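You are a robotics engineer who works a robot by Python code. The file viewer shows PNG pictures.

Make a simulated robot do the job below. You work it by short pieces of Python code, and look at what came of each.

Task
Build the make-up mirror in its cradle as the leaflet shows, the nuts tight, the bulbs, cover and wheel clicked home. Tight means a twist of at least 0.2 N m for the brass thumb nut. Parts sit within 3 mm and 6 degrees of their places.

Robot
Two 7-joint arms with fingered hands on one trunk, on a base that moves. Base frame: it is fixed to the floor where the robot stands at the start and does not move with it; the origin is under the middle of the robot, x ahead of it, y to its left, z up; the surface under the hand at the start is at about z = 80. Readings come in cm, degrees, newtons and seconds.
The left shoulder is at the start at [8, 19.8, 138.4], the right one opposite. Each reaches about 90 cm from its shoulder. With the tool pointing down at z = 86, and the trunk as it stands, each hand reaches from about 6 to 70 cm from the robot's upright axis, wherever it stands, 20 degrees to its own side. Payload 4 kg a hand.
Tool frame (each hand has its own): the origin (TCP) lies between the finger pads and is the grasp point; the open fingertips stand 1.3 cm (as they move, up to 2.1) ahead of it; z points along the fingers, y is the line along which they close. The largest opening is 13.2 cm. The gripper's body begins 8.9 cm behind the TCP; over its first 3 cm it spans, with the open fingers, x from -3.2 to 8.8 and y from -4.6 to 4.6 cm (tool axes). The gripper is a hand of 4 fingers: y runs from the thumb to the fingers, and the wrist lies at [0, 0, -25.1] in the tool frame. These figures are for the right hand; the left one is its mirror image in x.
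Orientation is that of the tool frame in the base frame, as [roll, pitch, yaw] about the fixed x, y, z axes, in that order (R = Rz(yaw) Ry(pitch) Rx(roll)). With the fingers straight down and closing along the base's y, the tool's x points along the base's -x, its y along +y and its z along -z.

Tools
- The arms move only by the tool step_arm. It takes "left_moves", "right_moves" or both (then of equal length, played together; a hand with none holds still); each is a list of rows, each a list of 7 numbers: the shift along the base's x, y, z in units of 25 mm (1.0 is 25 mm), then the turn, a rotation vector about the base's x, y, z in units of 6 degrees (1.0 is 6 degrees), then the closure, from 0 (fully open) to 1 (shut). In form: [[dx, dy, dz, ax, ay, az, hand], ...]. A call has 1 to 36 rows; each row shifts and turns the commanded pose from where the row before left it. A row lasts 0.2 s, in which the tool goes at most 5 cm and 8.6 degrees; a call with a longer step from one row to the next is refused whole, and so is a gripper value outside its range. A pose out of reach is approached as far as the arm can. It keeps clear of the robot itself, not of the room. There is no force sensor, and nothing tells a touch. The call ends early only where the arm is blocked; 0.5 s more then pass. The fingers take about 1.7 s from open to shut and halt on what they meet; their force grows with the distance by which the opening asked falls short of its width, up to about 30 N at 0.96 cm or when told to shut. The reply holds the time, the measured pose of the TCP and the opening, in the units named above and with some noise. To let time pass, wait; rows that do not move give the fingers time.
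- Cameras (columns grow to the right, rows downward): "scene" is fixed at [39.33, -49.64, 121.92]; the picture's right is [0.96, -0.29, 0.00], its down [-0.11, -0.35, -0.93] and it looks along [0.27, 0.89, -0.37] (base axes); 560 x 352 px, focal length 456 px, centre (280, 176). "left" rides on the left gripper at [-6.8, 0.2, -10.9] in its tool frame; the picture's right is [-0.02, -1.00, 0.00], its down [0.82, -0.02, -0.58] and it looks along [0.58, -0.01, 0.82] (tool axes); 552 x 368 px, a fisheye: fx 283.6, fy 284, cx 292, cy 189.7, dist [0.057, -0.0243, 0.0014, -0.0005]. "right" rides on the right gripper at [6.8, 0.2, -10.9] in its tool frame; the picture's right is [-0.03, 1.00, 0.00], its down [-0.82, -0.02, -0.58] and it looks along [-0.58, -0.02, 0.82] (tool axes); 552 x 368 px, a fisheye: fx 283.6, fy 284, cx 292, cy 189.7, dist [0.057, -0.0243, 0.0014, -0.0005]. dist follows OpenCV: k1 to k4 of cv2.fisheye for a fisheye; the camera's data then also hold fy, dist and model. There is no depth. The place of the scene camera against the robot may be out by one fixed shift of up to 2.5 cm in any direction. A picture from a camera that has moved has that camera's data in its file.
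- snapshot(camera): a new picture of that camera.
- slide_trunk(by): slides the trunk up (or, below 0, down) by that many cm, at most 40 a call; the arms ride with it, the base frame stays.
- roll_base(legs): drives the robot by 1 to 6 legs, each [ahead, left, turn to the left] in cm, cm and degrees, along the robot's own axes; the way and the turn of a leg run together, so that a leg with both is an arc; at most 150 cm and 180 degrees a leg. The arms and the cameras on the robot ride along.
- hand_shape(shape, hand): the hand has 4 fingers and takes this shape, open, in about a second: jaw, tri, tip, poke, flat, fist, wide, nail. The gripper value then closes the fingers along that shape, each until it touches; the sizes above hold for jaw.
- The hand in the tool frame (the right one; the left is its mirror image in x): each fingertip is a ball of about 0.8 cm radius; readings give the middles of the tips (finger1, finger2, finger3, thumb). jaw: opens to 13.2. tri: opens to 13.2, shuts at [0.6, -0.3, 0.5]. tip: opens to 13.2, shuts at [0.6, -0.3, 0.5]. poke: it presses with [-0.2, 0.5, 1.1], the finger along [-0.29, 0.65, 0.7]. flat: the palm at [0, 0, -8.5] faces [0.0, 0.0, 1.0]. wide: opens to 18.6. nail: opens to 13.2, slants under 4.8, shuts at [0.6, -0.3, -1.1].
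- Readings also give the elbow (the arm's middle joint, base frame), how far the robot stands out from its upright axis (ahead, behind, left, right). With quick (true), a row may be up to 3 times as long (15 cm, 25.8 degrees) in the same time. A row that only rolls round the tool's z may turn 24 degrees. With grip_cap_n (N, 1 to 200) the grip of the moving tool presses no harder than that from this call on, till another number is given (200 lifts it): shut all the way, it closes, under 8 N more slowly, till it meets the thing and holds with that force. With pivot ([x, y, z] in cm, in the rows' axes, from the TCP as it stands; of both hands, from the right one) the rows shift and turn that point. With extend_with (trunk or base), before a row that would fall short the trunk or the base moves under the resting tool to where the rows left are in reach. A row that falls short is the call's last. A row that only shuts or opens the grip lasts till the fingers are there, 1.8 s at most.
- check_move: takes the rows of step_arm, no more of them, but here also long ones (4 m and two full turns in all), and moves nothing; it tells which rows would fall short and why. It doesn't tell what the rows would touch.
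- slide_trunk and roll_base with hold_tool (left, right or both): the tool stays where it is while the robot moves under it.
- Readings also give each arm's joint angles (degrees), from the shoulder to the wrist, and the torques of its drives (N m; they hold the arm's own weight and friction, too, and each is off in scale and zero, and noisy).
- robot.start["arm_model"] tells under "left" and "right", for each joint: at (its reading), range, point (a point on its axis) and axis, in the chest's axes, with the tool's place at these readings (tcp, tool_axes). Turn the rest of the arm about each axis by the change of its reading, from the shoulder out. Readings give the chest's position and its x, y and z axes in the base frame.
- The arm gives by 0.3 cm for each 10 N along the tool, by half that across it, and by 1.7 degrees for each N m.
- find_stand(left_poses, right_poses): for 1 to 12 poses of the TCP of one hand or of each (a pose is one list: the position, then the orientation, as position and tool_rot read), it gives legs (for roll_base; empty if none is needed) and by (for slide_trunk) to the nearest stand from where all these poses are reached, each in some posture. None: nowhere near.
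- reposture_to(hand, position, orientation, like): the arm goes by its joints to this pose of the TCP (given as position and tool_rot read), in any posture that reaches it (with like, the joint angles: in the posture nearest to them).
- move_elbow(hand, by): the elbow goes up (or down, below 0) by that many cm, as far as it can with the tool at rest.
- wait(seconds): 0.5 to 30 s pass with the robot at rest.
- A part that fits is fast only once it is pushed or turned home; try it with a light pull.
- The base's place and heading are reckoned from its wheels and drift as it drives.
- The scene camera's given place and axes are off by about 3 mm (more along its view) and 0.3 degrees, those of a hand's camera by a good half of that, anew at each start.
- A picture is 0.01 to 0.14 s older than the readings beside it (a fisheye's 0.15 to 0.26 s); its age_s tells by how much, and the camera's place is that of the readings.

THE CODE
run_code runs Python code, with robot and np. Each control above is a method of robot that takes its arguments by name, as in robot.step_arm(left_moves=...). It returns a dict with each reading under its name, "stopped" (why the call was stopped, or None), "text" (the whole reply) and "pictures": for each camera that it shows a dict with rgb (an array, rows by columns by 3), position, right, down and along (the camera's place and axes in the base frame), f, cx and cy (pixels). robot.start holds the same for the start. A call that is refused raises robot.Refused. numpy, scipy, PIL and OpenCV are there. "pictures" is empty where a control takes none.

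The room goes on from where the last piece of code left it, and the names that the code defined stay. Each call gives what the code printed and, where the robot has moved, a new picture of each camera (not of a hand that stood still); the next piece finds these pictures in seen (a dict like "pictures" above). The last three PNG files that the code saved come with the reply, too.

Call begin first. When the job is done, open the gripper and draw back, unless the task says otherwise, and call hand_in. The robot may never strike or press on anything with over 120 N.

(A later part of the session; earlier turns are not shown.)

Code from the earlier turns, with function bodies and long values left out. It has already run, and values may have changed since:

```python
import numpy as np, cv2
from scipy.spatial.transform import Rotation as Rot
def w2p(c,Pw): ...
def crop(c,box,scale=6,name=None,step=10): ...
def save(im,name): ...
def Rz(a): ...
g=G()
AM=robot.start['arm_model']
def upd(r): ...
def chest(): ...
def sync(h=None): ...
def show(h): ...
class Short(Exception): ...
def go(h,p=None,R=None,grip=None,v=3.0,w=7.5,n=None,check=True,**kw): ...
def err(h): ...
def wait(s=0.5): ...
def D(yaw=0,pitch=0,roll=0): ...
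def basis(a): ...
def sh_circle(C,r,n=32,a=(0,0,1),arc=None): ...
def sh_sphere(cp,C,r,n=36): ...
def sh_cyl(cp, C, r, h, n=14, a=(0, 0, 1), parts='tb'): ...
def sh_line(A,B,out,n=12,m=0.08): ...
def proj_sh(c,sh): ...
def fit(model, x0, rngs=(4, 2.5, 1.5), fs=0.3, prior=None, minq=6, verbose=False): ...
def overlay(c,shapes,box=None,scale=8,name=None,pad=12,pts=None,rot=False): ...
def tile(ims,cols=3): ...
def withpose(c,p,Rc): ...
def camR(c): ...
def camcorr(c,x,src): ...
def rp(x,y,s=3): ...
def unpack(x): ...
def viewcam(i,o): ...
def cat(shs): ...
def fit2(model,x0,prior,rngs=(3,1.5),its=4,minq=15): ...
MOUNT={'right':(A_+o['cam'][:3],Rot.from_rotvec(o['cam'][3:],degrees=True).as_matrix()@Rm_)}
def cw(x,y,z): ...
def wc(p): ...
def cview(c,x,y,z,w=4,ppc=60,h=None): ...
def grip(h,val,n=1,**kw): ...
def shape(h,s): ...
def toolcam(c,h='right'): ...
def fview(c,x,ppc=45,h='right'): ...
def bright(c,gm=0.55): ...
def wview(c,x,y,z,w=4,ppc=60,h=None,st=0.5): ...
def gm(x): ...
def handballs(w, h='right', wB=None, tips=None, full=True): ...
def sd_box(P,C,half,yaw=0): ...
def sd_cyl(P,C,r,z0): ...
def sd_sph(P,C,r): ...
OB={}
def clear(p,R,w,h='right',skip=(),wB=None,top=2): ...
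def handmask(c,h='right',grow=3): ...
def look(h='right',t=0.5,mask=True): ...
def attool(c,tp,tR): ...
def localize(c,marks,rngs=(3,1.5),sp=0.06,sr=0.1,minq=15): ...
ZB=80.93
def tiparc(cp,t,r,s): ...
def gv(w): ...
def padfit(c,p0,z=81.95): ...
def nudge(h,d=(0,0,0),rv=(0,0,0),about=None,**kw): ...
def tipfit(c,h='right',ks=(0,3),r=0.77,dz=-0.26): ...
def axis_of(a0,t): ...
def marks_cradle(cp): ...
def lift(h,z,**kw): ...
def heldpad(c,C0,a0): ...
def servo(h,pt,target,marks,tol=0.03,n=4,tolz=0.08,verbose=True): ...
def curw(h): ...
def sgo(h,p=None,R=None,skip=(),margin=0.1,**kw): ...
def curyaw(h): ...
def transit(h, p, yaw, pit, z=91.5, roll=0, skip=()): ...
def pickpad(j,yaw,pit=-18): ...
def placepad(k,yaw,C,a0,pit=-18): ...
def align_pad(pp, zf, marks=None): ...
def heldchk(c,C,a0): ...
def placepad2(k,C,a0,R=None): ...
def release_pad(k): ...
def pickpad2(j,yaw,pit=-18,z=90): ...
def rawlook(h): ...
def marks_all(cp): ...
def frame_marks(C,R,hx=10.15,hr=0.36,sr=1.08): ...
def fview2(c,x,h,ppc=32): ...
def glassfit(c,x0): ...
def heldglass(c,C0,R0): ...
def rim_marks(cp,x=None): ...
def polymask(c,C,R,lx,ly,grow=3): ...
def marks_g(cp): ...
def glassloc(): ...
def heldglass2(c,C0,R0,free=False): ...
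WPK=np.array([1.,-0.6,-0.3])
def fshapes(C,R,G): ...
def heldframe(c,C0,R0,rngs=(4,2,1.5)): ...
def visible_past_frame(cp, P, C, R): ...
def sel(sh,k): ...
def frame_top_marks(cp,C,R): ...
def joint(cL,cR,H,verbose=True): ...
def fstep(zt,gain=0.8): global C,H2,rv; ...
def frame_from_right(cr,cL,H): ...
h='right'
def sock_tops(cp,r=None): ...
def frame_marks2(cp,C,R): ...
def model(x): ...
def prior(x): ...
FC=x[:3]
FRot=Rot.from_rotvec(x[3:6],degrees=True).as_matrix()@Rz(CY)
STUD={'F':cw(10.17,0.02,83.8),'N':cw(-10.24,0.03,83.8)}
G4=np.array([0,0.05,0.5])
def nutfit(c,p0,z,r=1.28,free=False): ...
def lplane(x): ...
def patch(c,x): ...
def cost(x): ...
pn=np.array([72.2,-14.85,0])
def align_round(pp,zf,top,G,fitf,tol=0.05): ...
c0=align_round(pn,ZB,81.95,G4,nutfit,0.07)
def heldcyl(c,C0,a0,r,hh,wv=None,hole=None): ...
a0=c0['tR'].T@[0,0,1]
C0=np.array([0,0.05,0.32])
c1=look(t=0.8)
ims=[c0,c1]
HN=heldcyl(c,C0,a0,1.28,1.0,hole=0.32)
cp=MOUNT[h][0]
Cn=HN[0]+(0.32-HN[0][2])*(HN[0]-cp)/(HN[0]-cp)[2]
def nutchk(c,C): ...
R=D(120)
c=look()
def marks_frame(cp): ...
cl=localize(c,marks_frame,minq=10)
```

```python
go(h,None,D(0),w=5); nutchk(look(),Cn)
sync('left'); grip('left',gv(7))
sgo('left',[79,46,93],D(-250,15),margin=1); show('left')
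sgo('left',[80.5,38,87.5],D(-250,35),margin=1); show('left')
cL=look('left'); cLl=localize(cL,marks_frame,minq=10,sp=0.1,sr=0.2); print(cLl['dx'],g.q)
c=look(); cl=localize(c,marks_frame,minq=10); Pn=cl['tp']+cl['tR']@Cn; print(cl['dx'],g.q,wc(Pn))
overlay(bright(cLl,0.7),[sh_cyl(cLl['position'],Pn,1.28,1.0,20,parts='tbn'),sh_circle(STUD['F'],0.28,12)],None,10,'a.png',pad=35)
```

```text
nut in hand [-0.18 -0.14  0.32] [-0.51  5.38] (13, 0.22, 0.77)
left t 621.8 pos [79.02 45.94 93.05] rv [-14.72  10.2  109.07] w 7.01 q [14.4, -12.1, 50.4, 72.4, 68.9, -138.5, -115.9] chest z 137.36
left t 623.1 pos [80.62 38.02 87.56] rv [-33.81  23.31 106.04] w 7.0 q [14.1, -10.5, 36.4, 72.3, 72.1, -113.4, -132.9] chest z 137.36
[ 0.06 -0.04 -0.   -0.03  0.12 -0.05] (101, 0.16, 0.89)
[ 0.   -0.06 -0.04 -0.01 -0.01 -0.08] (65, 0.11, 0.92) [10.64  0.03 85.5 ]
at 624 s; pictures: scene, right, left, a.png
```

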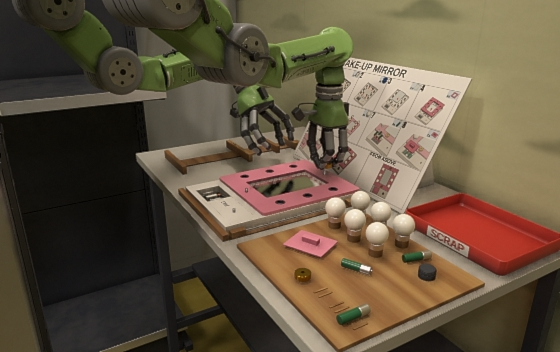

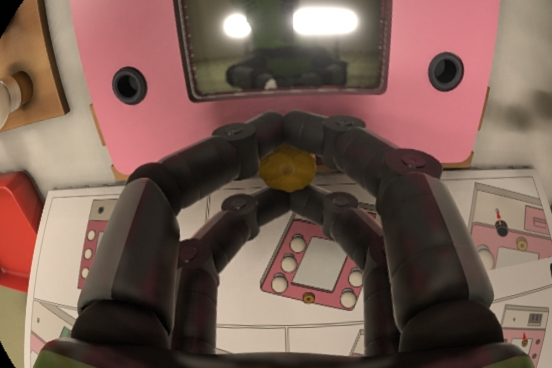

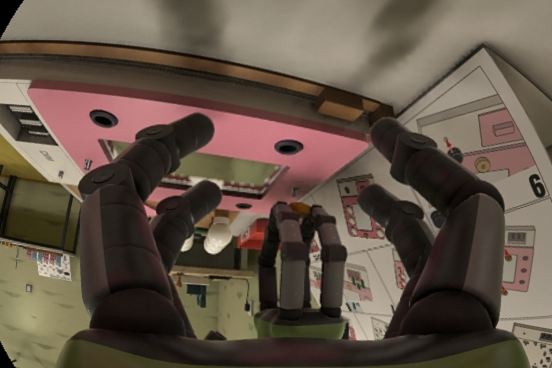

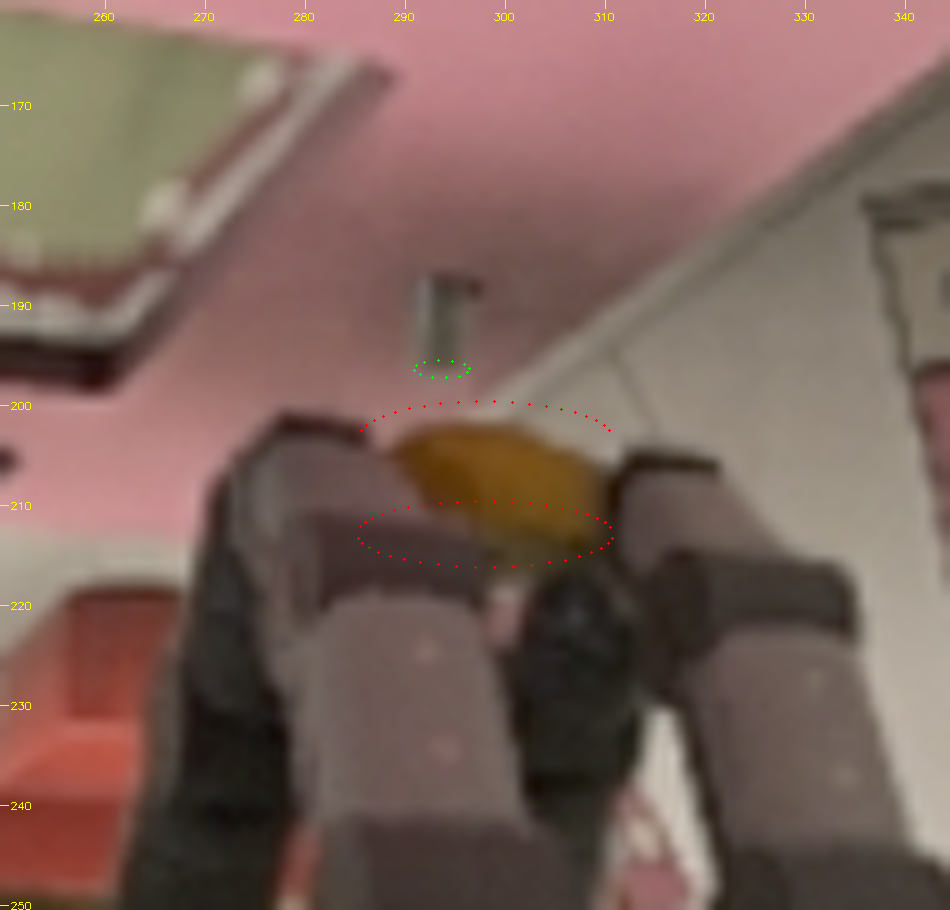

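```python
go(h,None,D(22),w=5)
sgo('left',[81.5,35.5,86.3],D(-250,42),margin=0.8); show('left')
cL=look('left'); cLl=localize(cL,marks_frame,minq=10,sp=0.1,sr=0.2); print(cLl['dx'],g.q)
c=look(); cl=localize(c,marks_frame,minq=10); Cn2=HN[0]+(0.08-HN[0][2])*(HN[0]-cp)/(HN[0]-cp)[2]; Pn=cl['tp']+cl['tR']@Cn2; print(cl['dx'],g.q,Cn2,wc(Pn))
tipsW=[cl['tp']+cl['tR']@t for t in c['tips']]
a=overlay(bright(cLl,0.6),[sh_cyl(cLl['position'],Pn,1.28,1.0,20,parts='tbn'),sh_circle(STUD['F'],0.28,12)]+[sh_sphere(cLl['position'],t,0.8) for t in tipsW[:2]],None,11,pad=8)
b=overlay(bright(cl,0.5),[sh_cyl(cl['position'],Pn,1.28,1.0,20,parts='tn'),sh_circle(Pn,0.32,12)],None,10,pad=8)
save(tile([a,b],2),'a.png')
```

```text
left t 626.2 pos [81.56 35.49 86.23] rv [-40.32  27.85 104.19] w 7.0 q [13.6, -8.3, 32.1, 69.5, 75.4, -106.1, -139.2] chest z 137.36
[ 0.1  -0.03  0.12 -0.08  0.14 -0.14] (126, 0.13, 0.85)
[ 0.03 -0.09  0.04 -0.05 -0.09 -0.  ] (87, 0.14, 0.93) [-0.04 -0.08  0.08] [10.48  0.09 85.74]
at 627 s; pictures: scene, right, left, a.png
```

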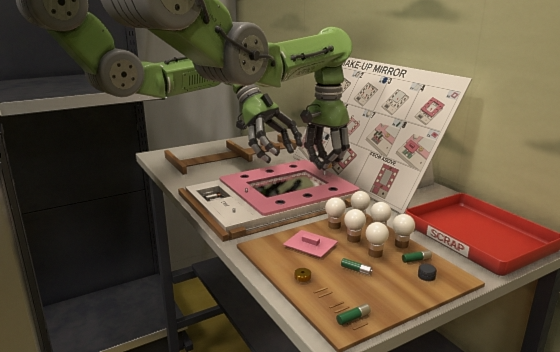

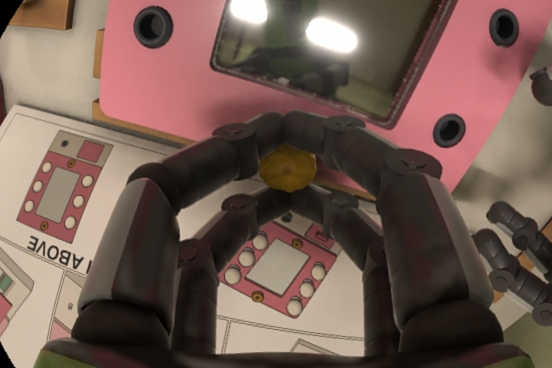

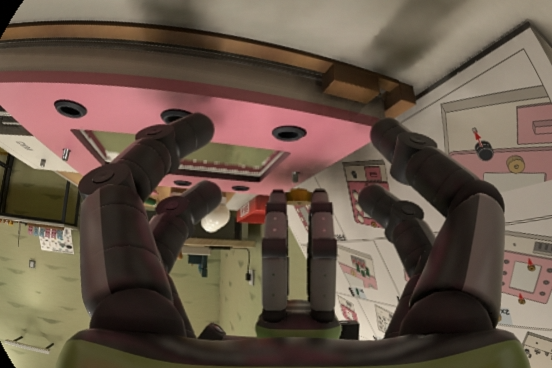

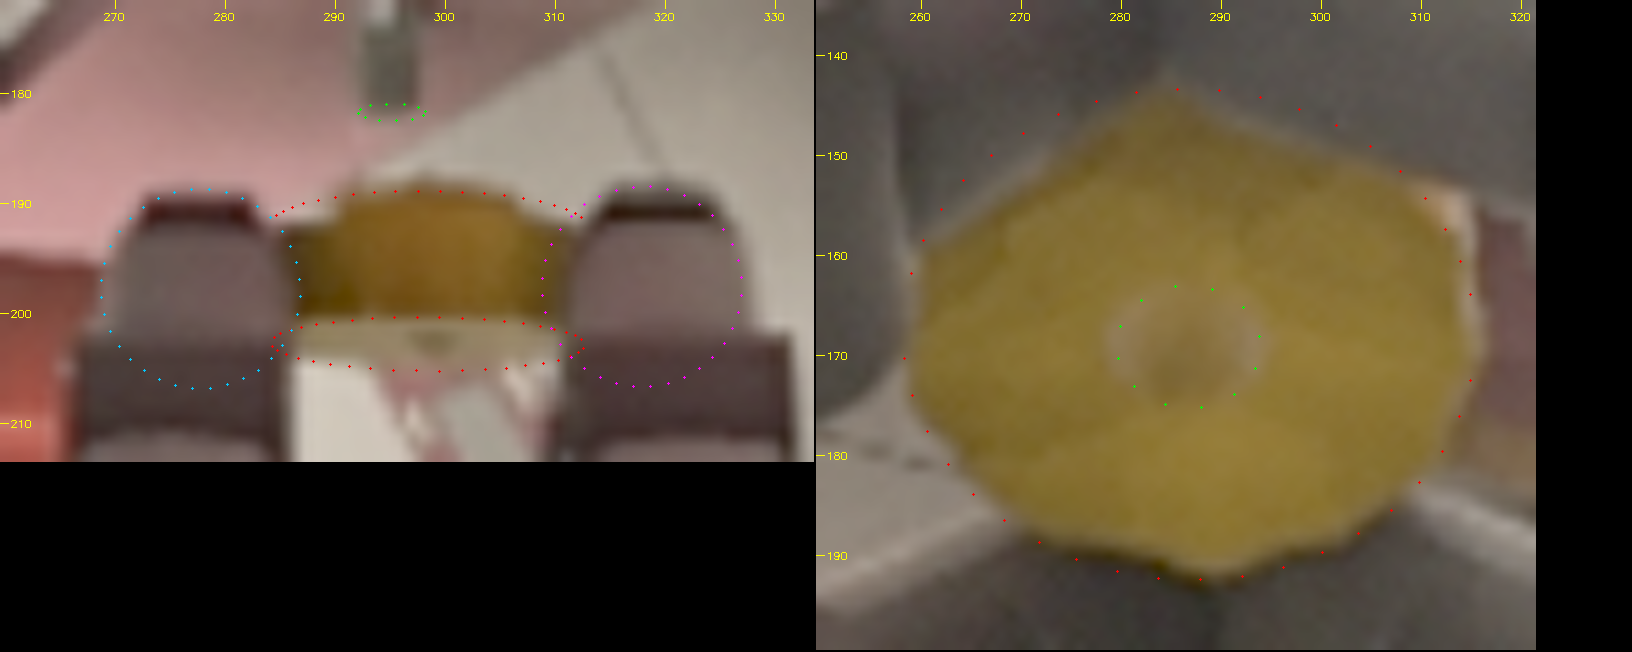

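```python
Cn=Cn2
def side(P,name=None,sc=9):
    cL=look('left',t=0); cLl=attool(cL,LFIX['tp'],LFIX['tR']); u=w2p(cLl,SP+[0,0,0.3]); box=(u[0]-32,u[1]-18,u[0]+32,u[1]+22)
    im=overlay(bright(cLl,0.6),[sh_circle(P,1.28,20),sh_circle(np.r_[SP[:2],82.96],0.75,14)],box,sc)
    return im[::-1,::-1]
LFIX=cLl; SP=STUD['F']
def rotfix(cl,yaw=None):
    z=cl['tR'][:,2]; return np.degrees(np.cross(z,[0,0,-1]))
nudge(h,[0,0,0],rotfix(cl),about=Cn)
cl,d=servo(h,Cn,np.r_[SP[:2],85.15],marks_frame,tol=0.04); ims=[side(cl['tp']+cl['tR']@Cn)]; print(g.st['right_joint torques'],rotfix(cl))
for i in range(5):
    nudge(h,[0,0,-0.17]); c=look(); cl=localize(c,marks_frame,minq=10); P=cl['tp']+cl['tR']@Cn; H=nutchk(c,Cn)
    print(wc(P),'lag',err(h)[0],g.st['right_joint torques'][1:4]); ims.append(side(P))
    if g.st['right_joint torques'][3]<5.6 or np.linalg.norm(H[0]-Cn)>0.12: break
save(tile(ims,3),'a.png')
```

```text
servo err [-0.3  -0.12 -0.58] (81, 0.11, 0.89) dx [ 0.02 -0.05  0.01]
  servo err [-0.02  0.02 -0.02] (76, 0.14, 0.92) dx [ 0.04 -0.08 -0.05]
[1.01, 16.33, 10.58, 7.22, -0.08, -0.04, -0.28] [-0.09  0.21  0.  ]
   nut in hand [-0.02 -0.14  0.09] [1.35 1.83] (16, 0.32, 0.62)
[10.26 -0.01 84.97] lag [ 0.23  0.38 -0.25] [15.84, 10.55, 7.28]
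   nut in hand [-0.03 -0.11  0.09] [-0.23  4.09] (18, 0.26, 0.78)
[10.22  0.03 84.88] lag [ 0.21  0.45 -0.06] [16.2, 10.26, 7.2]
   nut in hand [-0.03 -0.09  0.09] [0.8  4.91] (23, 0.23, 0.91)
[10.15 -0.02 84.68] lag [0.2  0.44 0.01] [15.78, 9.86, 7.15]
   nut in hand [-0.02 -0.05  0.09] [0.67 5.19] (23, 0.22, 1.0)
[10.17 -0.01 84.53] lag [ 0.18  0.46 -0.03] [15.56, 10.22, 6.33]
   nut in hand [-0.07  0.01  0.07] [2.46 3.64] (23, 0.18, 0.96)
[10.2  -0.05 84.42] lag [0.21 0.38 0.1 ] [14.34, 9.73, 6.12]
at 634 s; pictures: scene, right, a.png
```

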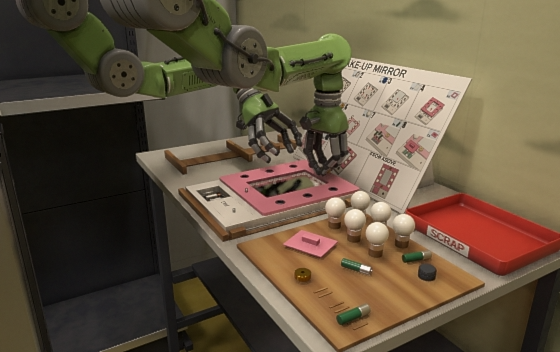

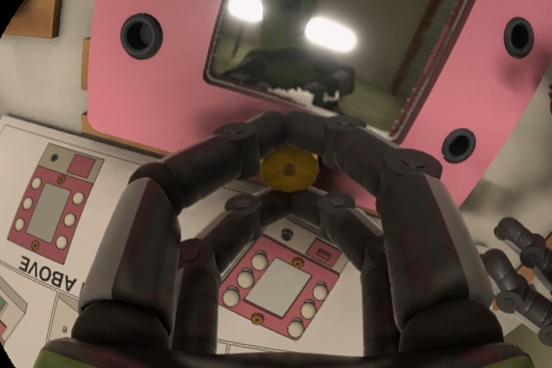

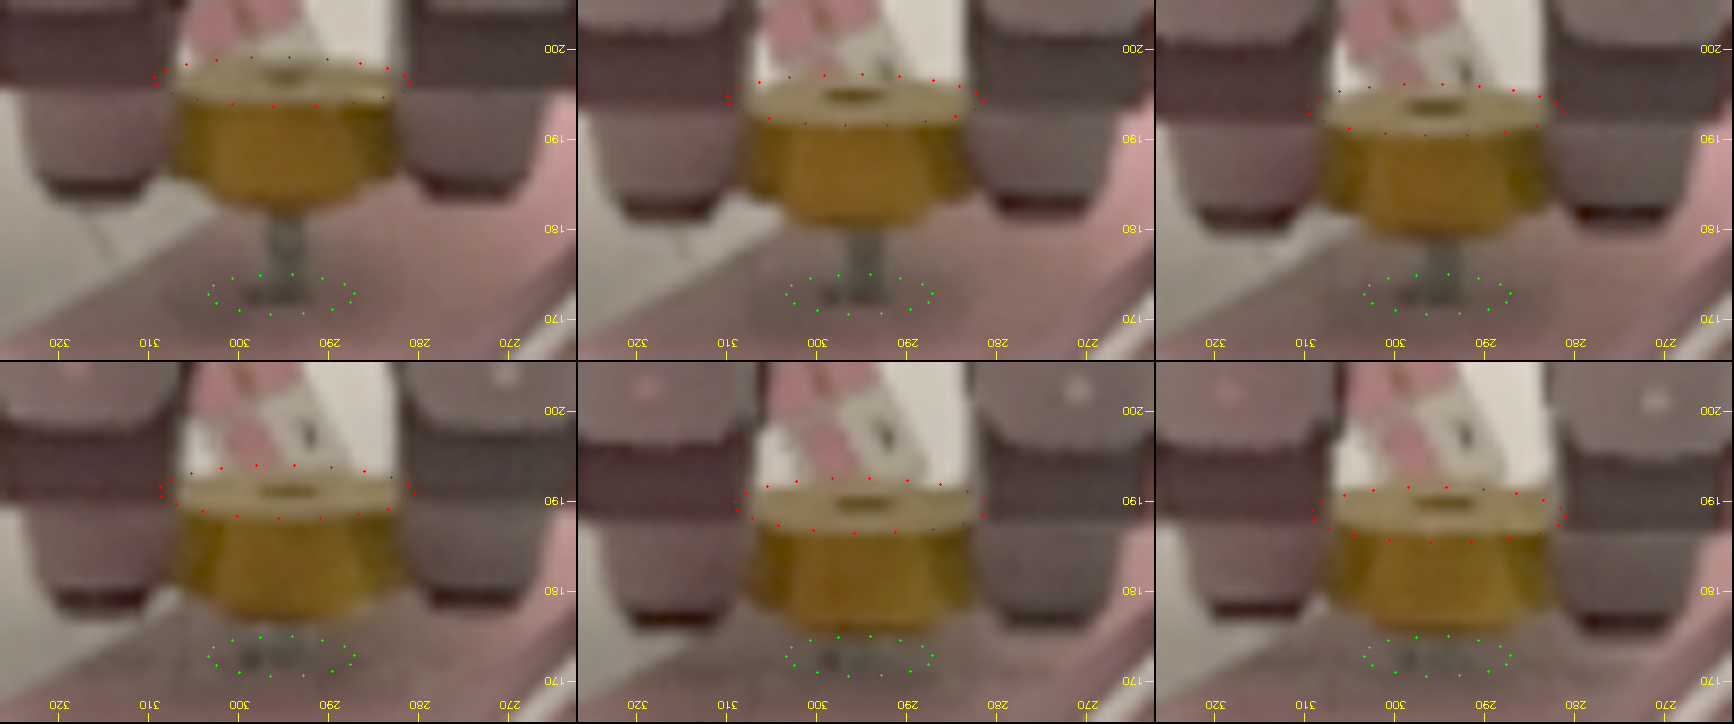

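```python
def tq7(): return g.st['right_joint torques'][6]
ims=[]
for i in range(5):
    nudge(h,[0,0,-0.01],[0,0,-22],w=7.5); c=look(t=0); P=c['tp']+c['tR']@Cn
    print('yaw %.1f'%curyaw(h),'rot lag',err(h)[1],wc(P),g.st['right_joint torques'][1:],g.st['right_joint angles'][6],c['tips'][:,1])
    ims.append(crop(bright(c,0.6),(245,130,335,205),5))
ims.append(side(P,sc=7))
save(tile(ims,3),'a.png')
```

```text
yaw 0.0 rot lag [-0.5  -0.04 -0.3 ] [10.11  0.06 84.42] [15.76, 9.96, 6.81, -0.25, -0.22, -0.28] 77.7 [ 0.1   0.39 -0.15 -0.6 ]
yaw -22.0 rot lag [-0.27 -0.15 -0.3 ] [10.09  0.03 84.41] [13.64, 8.48, 6.03, -0.28, 0.16, -0.23] 99.5 [ 0.1   0.51 -0.18 -0.6 ]
yaw -44.0 rot lag [-0.17  0.1  -0.3 ] [10.08  0.   84.42] [14.32, 8.82, 6.34, 0.15, 0.48, -0.28] 121.2 [ 0.1   0.59 -0.04 -0.57]
yaw -66.0 rot lag [ 0.01  0.11 -0.1 ] [10.12  0.04 84.36] [14.5, 9.36, 5.72, 0.45, 0.4, -0.29] 143.1 [ 0.1   0.59 -0.04 -0.59]
yaw -88.0 rot lag [ 0.16 -0.1  -0.2 ] [10.1  -0.02 84.41] [16.17, 9.43, 6.1, 0.64, 0.32, -0.37] 165.1 [ 0.1   0.59 -0.04 -0.59]
at 640 s; pictures: scene, right, a.png
```

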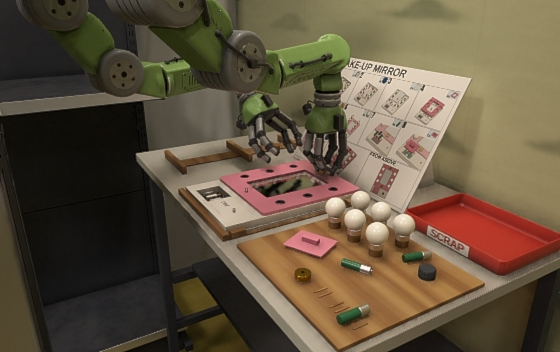

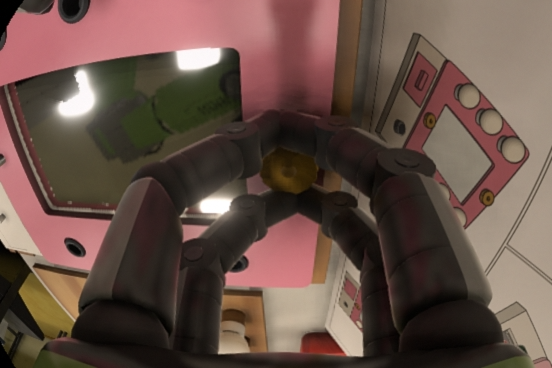

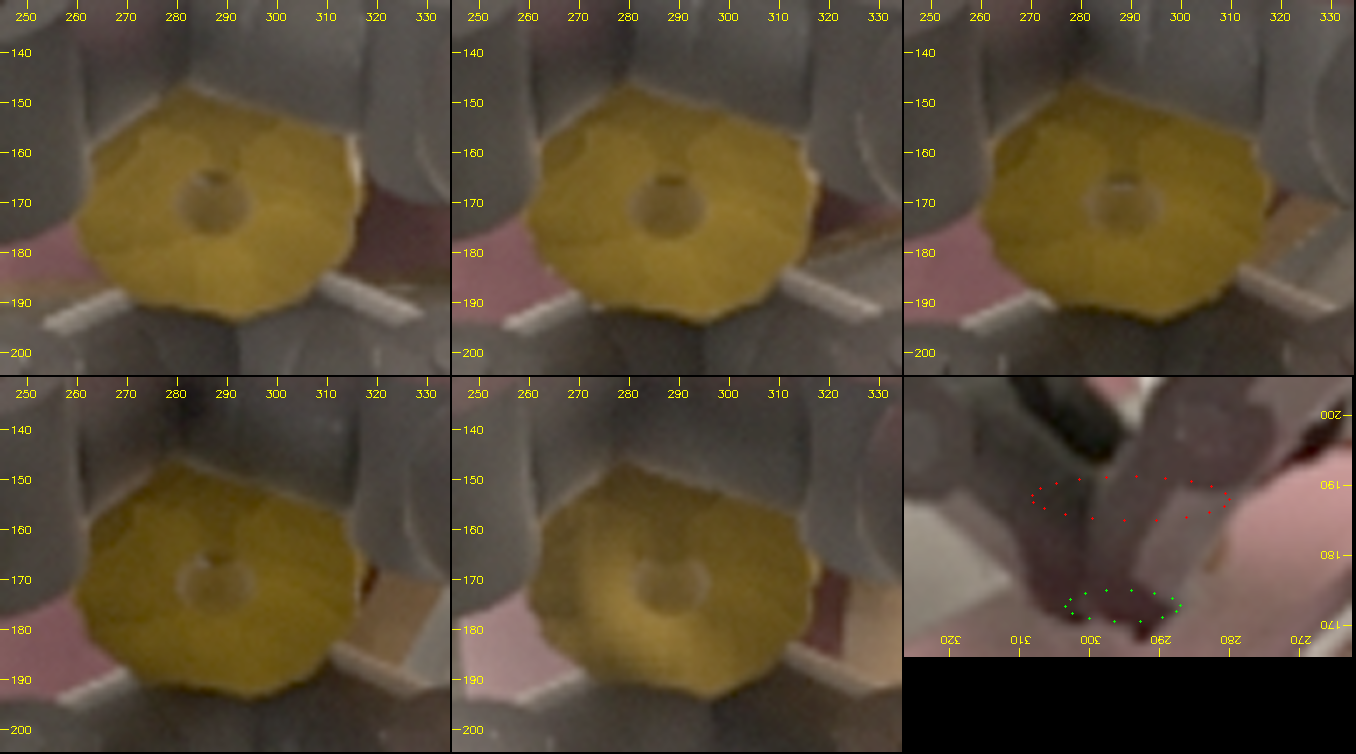

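```python
grip(h,gv(2.4)); g.heldw[h]=0; wait(0.5)
def spin(a,dz=0,step=20):
    n=int(np.ceil(abs(a)/step)); p,R=g.cmd[h]
    rows=[[0,0,dz/n/2.5,0,0,a/n/6,g.grip[h]]]*n
    r=upd(robot.step_arm(right_moves=rows))
    if r['stopped'] or 'out of reach' in r['text']: sync(h); raise Short(r['text'][-300:])
    g.cmd[h]=(p+[0,0,dz],Rz(a)@R)
spin(110,step=8); c=look(); cl=localize(c,marks_frame,minq=10); print(curyaw(h),cl['dx'],wc(cl['tp']))
def nutz(cl,z0=84.4):
    b=bright(cl,0.6); b.pop('F',None)
    x=fit(lambda x:[(b,sh_circle([SP[0],SP[1],x[0]],1.26,30),None),(b,sh_circle([SP[0],SP[1],x[0]],0.33,14),None)],[z0],minq=4,rngs=(3,1.5)); return x[0]
z=nutz(cl); print(z,g.q)
save(tile([overlay(bright(cl,0.6),[sh_circle(np.r_[SP[:2],z],1.26,30)],(245,125,335,205),6),side(np.r_[SP[:2],z])],2),'a.png')
```

```text
22.000144534987506 [ 0.02  0.02  0.05 -0.01 -0.08 -0.02] [10.04  0.02 84.35]
84.4636627450317 (35, 0.25, 0.71)
at 645 s; pictures: scene, right, a.png
```

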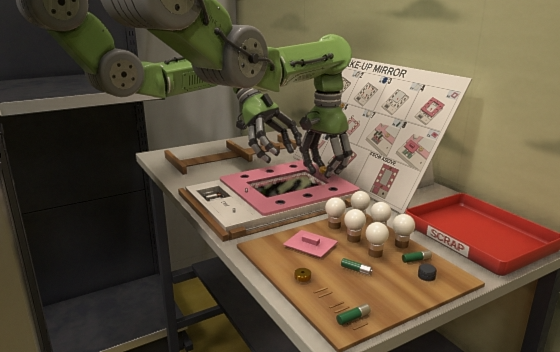

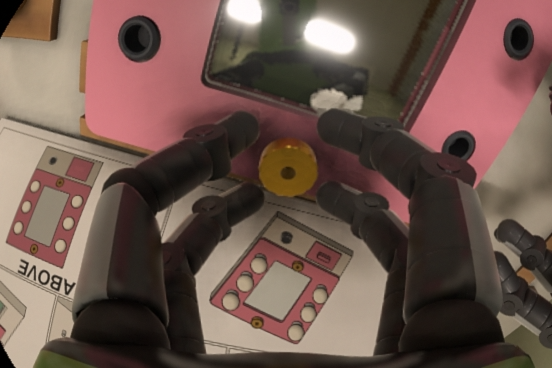

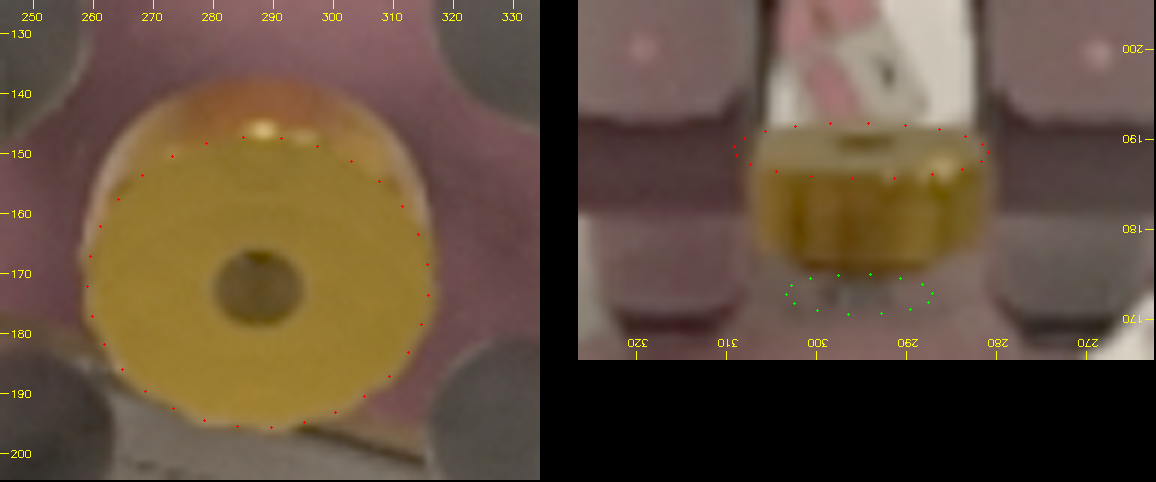

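```python
def center(zt,G=np.array([0,0,0]),tol=0.05,n=3):
    for i in range(n):
        c=look(t=0.5 if i==0 else 0.5); cl=localize(c,marks_frame,minq=10); d=np.r_[SP[:2],zt]-(cl['tp']+cl['tR']@G); rv=rotfix(cl)
        if np.linalg.norm(d[:2])<tol and abs(d[2])<0.06: break
        nudge(h,d,rv*0.6,about=G,v=0.5)
    return cl
def stroke4(y0=128,y1=-88,zt=84.45,cap=12,dz=-0.06,nseg=6):
    spin(y0-curyaw(h),step=12); cl=center(zt)
    grip(h,1.0,grip_cap_n=cap); wait(0.5); log=[]
    for i in range(nseg):
        spin((y1-y0)/nseg,dz/nseg,step=9); s=g.st; ty=np.array(s['right_fingertips'])[:,1]
        log.append((round(curyaw(h)),tq7(),round(err(h)[1][2],1),*ty))
        if tq7()>-0.28+0.3: break
    for l in log: print('   ',*l)
    grip(h,gv(2.4)); wait(0.5)
def measure_nut(z0):
    spin(22-curyaw(h),step=12); c=look(); cl=localize(c,marks_frame,minq=10); z=nutz(cl,z0); print('nut top',round(z,3),g.q,'tcp',wc(cl['tp']))
    g.ims+= [side(np.r_[SP[:2],z],sc=7)]; save(tile(g.ims,3),'a.png'); return z
g.ims=[]
stroke4(); z=measure_nut(84.4)
```

```text
92 -0.32 -0.3 0.2 0.36 -0.25 -0.52
    56 -0.26 -0.3 0.2 0.42 -0.23 -0.55
    20 -0.3 -0.1 0.2 0.5 -0.11 -0.47
    -16 -0.21 -0.3 0.2 0.58 -0.05 -0.47
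    -52 -0.23 0.0 0.2 0.58 -0.05 -0.47
    -88 -0.19 -0.1 0.2 0.58 -0.05 -0.47
nut top 84.403 (34, 0.23, 0.88) tcp [10.02  0.   84.54]
at 665 s; pictures: scene, a.png
```

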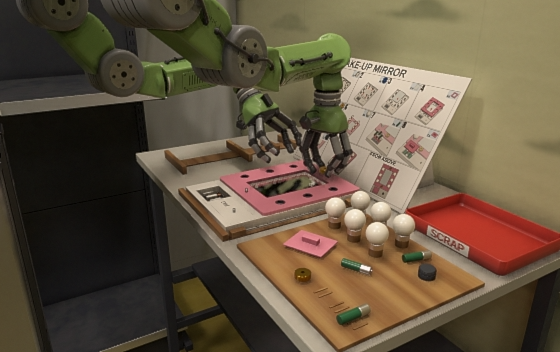

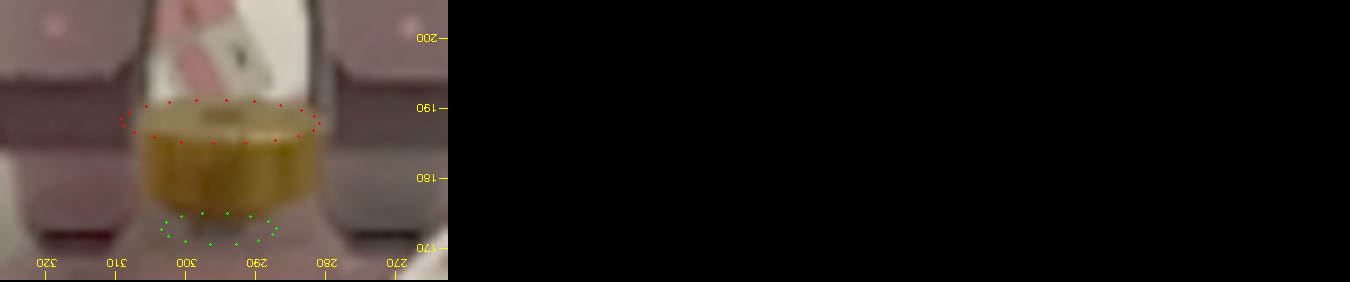

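```python
def avgtq(n=8):
    v=[]
    for i in range(n): wait(0.5); v.append(tq7())
    return round(np.mean(v),3),round(np.std(v),3)
print('baseline',avgtq())
for k in range(3):
    stroke4(zt=84.42); z=measure_nut(z-0.06)
```

```text
baseline (np.float64(-0.295), np.float64(0.048))
    92 -0.29 -0.3 0.33 0.42 -0.35 -0.41
    56 -0.3 -0.2 0.33 0.42 -0.35 -0.41
    20 -0.35 -0.4 0.33 0.42 -0.35 -0.49
    -16 -0.43 -0.1 0.33 0.42 -0.23 -0.39
    -52 -0.3 0.1 0.4 0.42 -0.46 -0.39
    -88 -0.15 -0.2 0.4 0.42 -0.46 -0.39
nut top 84.342 (37, 0.26, 0.7) tcp [10.07  0.04 84.49]
    92 -0.33 0.1 0.2 0.44 -0.26 -0.41
    56 -0.28 -0.3 0.2 0.44 -0.26 -0.41
    20 -0.33 -0.3 0.16 0.44 -0.26 -0.45
    -16 -0.28 -0.4 0.36 0.44 -0.07 -0.5
    -52 -0.17 -0.3 0.36 0.49 -0.2 -0.41
    -88 -0.28 -0.1 0.36 0.5 -0.2 -0.5
nut top 84.297 (37, 0.25, 0.81) tcp [10.08  0.01 84.63]
    92 -0.28 0.0 0.31 0.61 -0.2 -0.47
    56 -0.22 -0.3 0.28 0.38 -0.32 -0.47
    20 -0.33 -0.2 0.28 0.5 -0.15 -0.49
    -16 -0.28 -0.2 0.28 0.57 -0.23 -0.33
    -52 -0.25 -0.1 0.28 0.57 -0.23 -0.33
    -88 -0.34 -0.0 0.28 0.51 -0.22 -0.58
nut top 84.239 (35, 0.36, 0.74) tcp [10.06  0.03 84.38]
at 726 s; pictures: scene, a.png
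```

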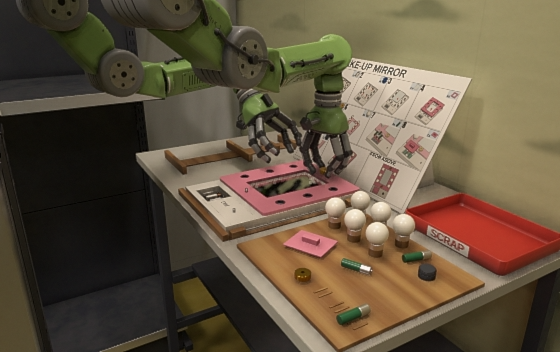

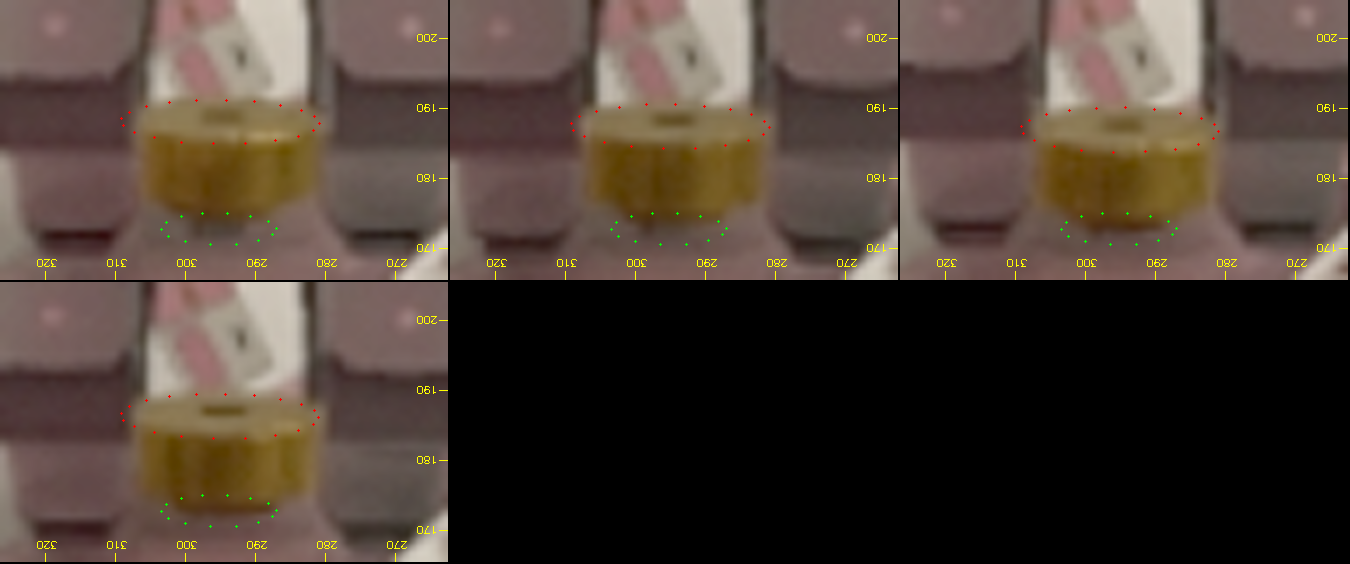

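```python
g.ims=g.ims[-1:]
for k in range(4):
    stroke4(zt=84.38,dz=-0.03); z0=z; z=measure_nut(z-0.05)
    if z0-z<0.015: break
```

```text
92 -0.28 -0.3 0.46 0.38 -0.22 -0.42
    56 -0.25 -0.3 0.46 0.38 -0.31 -0.42
    20 -0.19 -0.1 0.46 0.38 -0.31 -0.42
    -16 -0.33 -0.2 0.46 0.38 -0.31 -0.42
    -52 -0.24 0.0 0.3 0.59 -0.29 -0.42
    -88 -0.37 -0.1 0.37 0.44 -0.15 -0.42
nut top 84.173 (32, 0.2, 0.78) tcp [10.09 -0.05 84.35]
    92 -0.35 -0.0 0.37 0.36 -0.35 -0.4
    56 -0.25 -0.0 0.37 0.36 -0.21 -0.4
    20 -0.39 -0.1 0.37 0.36 -0.21 -0.4
    -16 -0.42 -0.1 0.37 0.48 -0.21 -0.4
    -52 -0.29 -0.1 0.37 0.48 -0.21 -0.4
    -88 -0.27 -0.1 0.39 0.44 -0.21 -0.4
nut top 84.135 (36, 0.34, 0.75) tcp [10.12 -0.05 84.46]
    92 -0.27 -0.2 0.3 0.4 -0.34 -0.34
    56 -0.24 -0.2 0.3 0.33 -0.41 -0.47
    20 -0.29 0.0 0.18 0.48 -0.27 -0.47
    -16 -0.21 0.3 0.18 0.54 -0.27 -0.47
    -52 -0.02 0.1 -0.02 0.58 0.01 -0.6
    -88 -0.13 0.3 -0.02 0.8 0.23 -0.67
nut top 84.12 (37, 0.39, 0.68) tcp [10.11  0.01 84.44]
    92 -0.3 0.2 0.38 0.44 -0.26 -0.43
    56 -0.12 0.2 0.18 0.71 0.02 -0.55
    20 -0.1 0.2 0.06 0.71 0.12 -0.54
    -16 0.0 0.5 -0.03 0.83 0.16 -0.74
    -52 0.22 1.0 -0.05 0.9 0.35 -0.74
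nut top 84.132 (36, 0.39, 0.75) tcp [10.18  0.   84.3 ]
at 797 s; pictures: scene, a.png
```

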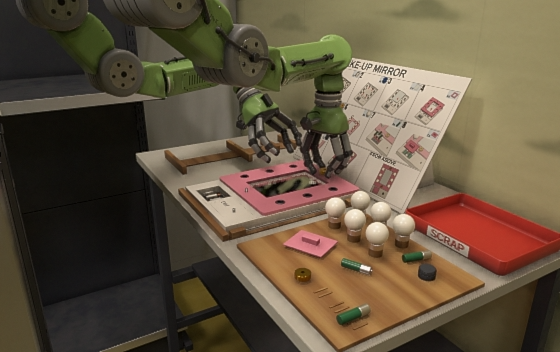

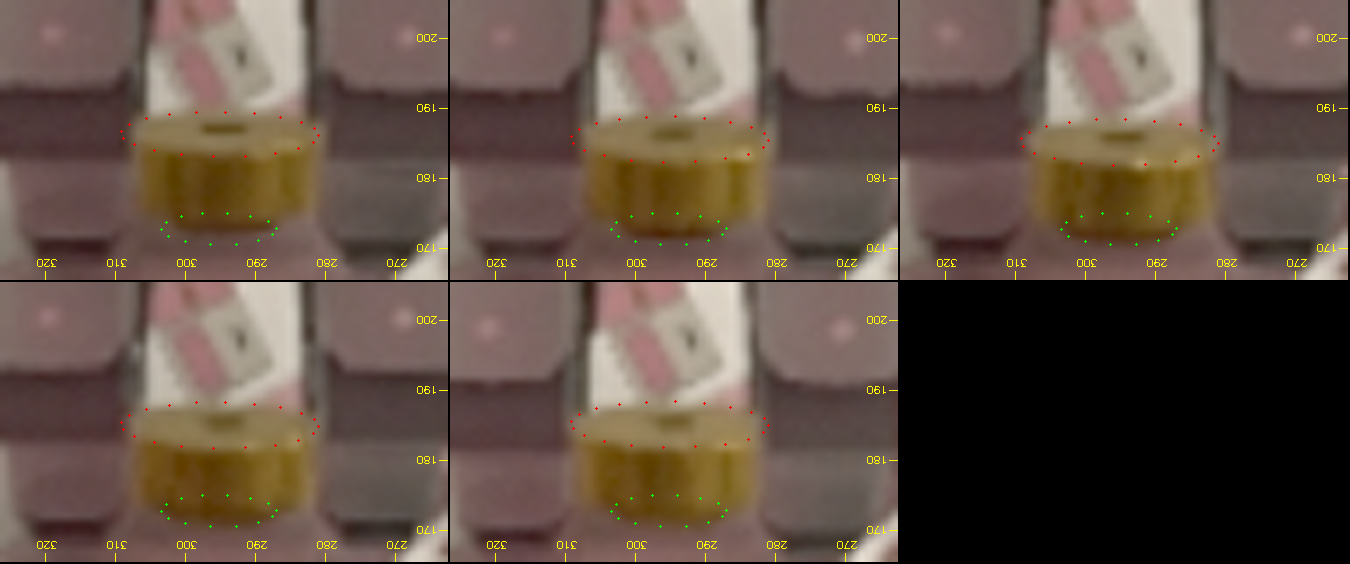

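```python
spin(40-curyaw(h),step=12); cl=center(84.52); print(wc(cl['tp']),avgtq(6))
grip(h,1.0,grip_cap_n=20); wait(0.5); ims=[]
for i in range(9):
    if i: spin(-7)
    a=avgtq(5); c=look(t=0); print(round(curyaw(h)),a,err(h)[1][2].round(2),c['tips'][:,1],'z',c['tp'][2].round(2),g.st['right_joint torques'][1:4])
    ims.append(crop(bright(c,0.55),(250,135,330,205),6))
    if a[0]>-0.295+0.36: break
save(tile(ims,3),'a.png')
```

```text
[10.15  0.04 84.5 ] (np.float64(-0.283), np.float64(0.024))
40 (np.float64(-0.312), np.float64(0.049)) 0.0 [ 0.5   0.46 -0.33 -0.47] z 84.51 [17.96, 11.89, 8.54]
33 (np.float64(-0.292), np.float64(0.066)) 0.1 [ 0.5   0.46 -0.33 -0.47] z 84.48 [17.52, 12.27, 8.18]
26 (np.float64(-0.294), np.float64(0.008)) 0.2 [ 0.36  0.37 -0.28 -0.41] z 84.48 [15.47, 10.27, 6.97]
19 (np.float64(-0.186), np.float64(0.031)) 0.2 [ 0.25  0.5  -0.12 -0.39] z 84.56 [15.79, 9.07, 6.57]
12 (np.float64(-0.146), np.float64(0.052)) 0.3 [ 0.07  0.58 -0.12 -0.59] z 84.63 [14.23, 8.94, 5.93]
5 (np.float64(-0.238), np.float64(0.049)) -0.2 [ 0.07  0.58 -0.05 -0.59] z 84.84 [14.15, 8.42, 5.1]
-2 (np.float64(-0.216), np.float64(0.057)) -0.0 [ 0.07  0.58  0.08 -0.59] z 84.87 [13.72, 7.97, 5.7]
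-9 (np.float64(-0.272), np.float64(0.04)) 0.1 [ 0.07  0.58  0.08 -0.59] z 84.77 [12.94, 7.28, 4.97]
-16 (np.float64(-0.194), np.float64(0.037)) 0.3 [ 0.07  0.58  0.08 -0.59] z 84.86 [13.22, 7.84, 5.7]
at 833 s; pictures: scene, right, a.png
```

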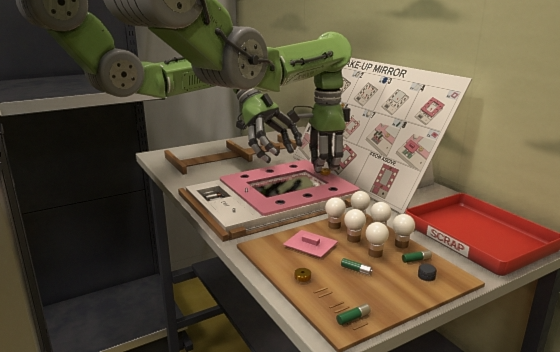

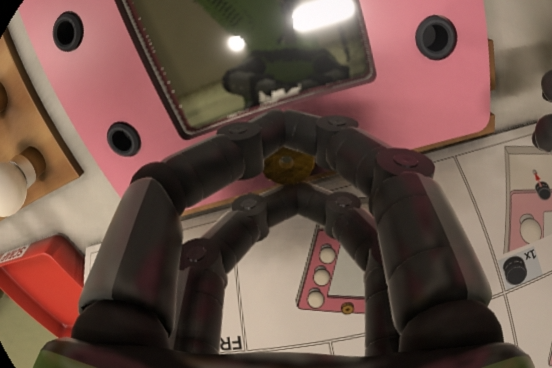

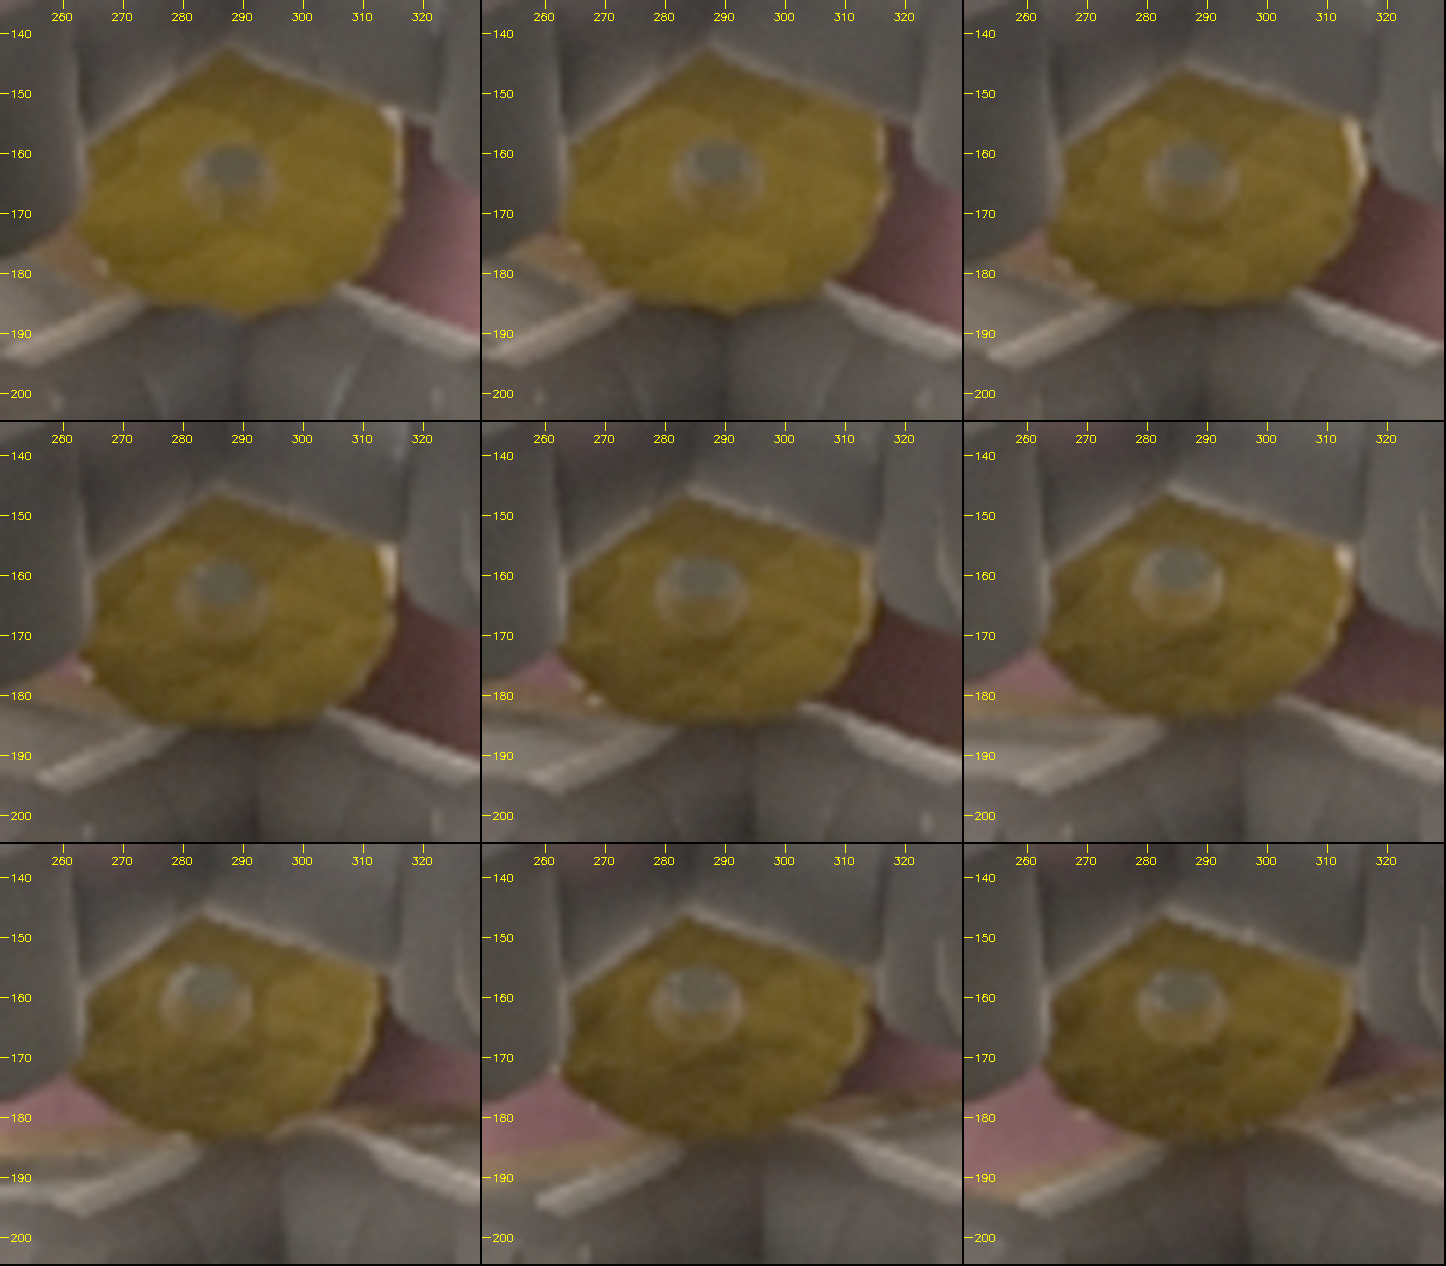

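```python
grip(h,gv(3.4)); wait(0.5); nudge(h,[0,0,1.6],v=0.6)
def tqs(n=6):
    v=[]
    for i in range(n): wait(0.5); v.append(g.st['right_joint torques'])
    return np.mean(v,0)
def jac(P):
    q=g.st['right_joint angles']; m=AM['right']; c0,Cc=chest(); R=np.eye(3); t=np.zeros(3); J=[]
    for i in range(7):
        a=np.array(m['axis'][i]);a=a/np.linalg.norm(a);p=np.array(m['point'][i])
        aw=Cc@R@a; pw=c0+Cc@(R@p+t); J.append(np.r_[np.cross(aw,(P-pw)/100),aw])
        Ri=Rot.from_rotvec(a*np.radians(q[i]-m['at'][i])).as_matrix(); t=R@(p-Ri@p)+t; R=R@Ri
    return np.array(J)
def wrench(dt,P):
    J=jac(P)[:,[0,1,2,5]]; w=1/np.array([0.4,0.6,0.5,0.3,0.04,0.04,0.02])
    return np.linalg.lstsq(J*w[:,None],dt*w,rcond=None)[0]
GN=np.array([1.8,0.05,0.5])
R=D(30,-8); sgo(h,np.r_[SP[:2],85.6]-R@GN,R,skip=['stud'],v=0.8)
def center2(zt,n=4):
    for i in range(n):
        c=look(); cl=localize(c,marks_frame,minq=10); d=np.r_[SP[:2],zt]-(cl['tp']+cl['tR']@GN); print('   ',d)
        if np.linalg.norm(d[:2])<0.05 and abs(d[2])<0.04: break
        nudge(h,d,v=0.5)
    return cl
cl=center2(84.3,2); t0=tqs(); cl=center2(83.8); t1=tqs(); print(wrench(t1-t0,np.r_[SP[:2],83.8]))
grip(h,1.0,grip_cap_n=30); wait(0.5)
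def twist(steps,da=-4,goal=0.36):
    ims=[]
    for i in range(steps):
        if i: nudge(h,[0,0,0],[0,0,da],about=GN)
        w=wrench(tqs(5)-t0,np.r_[SP[:2],83.8]); c=look(t=0)
        print(round(curyaw(h)),'F,Mz',w,'lag',err(h)[1][2].round(2),c['tips'][[0,3]].ravel(),'z',(c['tp']+c['tR']@GN)[2].round(2))
        ims.append(crop(bright(c,0.55),(245,92,335,165),5))
        if -w[3]>goal: break
    save(tile(ims,4),'a.png')
twist(8)
```

```text
[-0.19 -0.29 -1.76]
    [ 0.01 -0.14  0.  ]
    [ 0.01  0.02 -0.53]
    [-0.01 -0.02 -0.03]
[-0.01  0.49 -3.74  0.02]
30 F,Mz [-3.02 -2.13 -0.75 -0.03] lag -0.29 [ 1.8   1.73  0.42  1.83 -1.7   0.38] z 83.63
26 F,Mz [-2.91 -1.32 -0.92 -0.03] lag 0.19 [ 1.8   1.73  0.42  1.85 -1.64  0.42] z 83.71
22 F,Mz [-2.38 -0.89 -1.9  -0.1 ] lag 0.19 [ 1.8   1.73  0.42  1.85 -1.64  0.42] z 83.7
18 F,Mz [-0.81 -0.18 -3.17 -0.14] lag 0.1 [ 1.8   1.73  0.42  1.68 -1.65  0.44] z 83.72
14 F,Mz [-1.73  1.12 -2.79 -0.18] lag 0.29 [ 1.83  1.74  0.41  1.68 -1.65  0.44] z 83.73
10 F,Mz [-0.37  0.06 -2.77 -0.26] lag 0.67 [ 1.83  1.74  0.41  1.68 -1.65  0.44] z 83.71
6 F,Mz [ 0.41  0.94 -3.45 -0.32] lag 0.56 [ 1.83  1.74  0.41  1.68 -1.65  0.44] z 83.66
2 F,Mz [ 0.07 -0.48 -2.88 -0.39] lag 0.66 [ 1.83  1.74  0.41  1.76 -1.71  0.4 ] z 83.62
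at 874 s; pictures: scene, right, a.png
```

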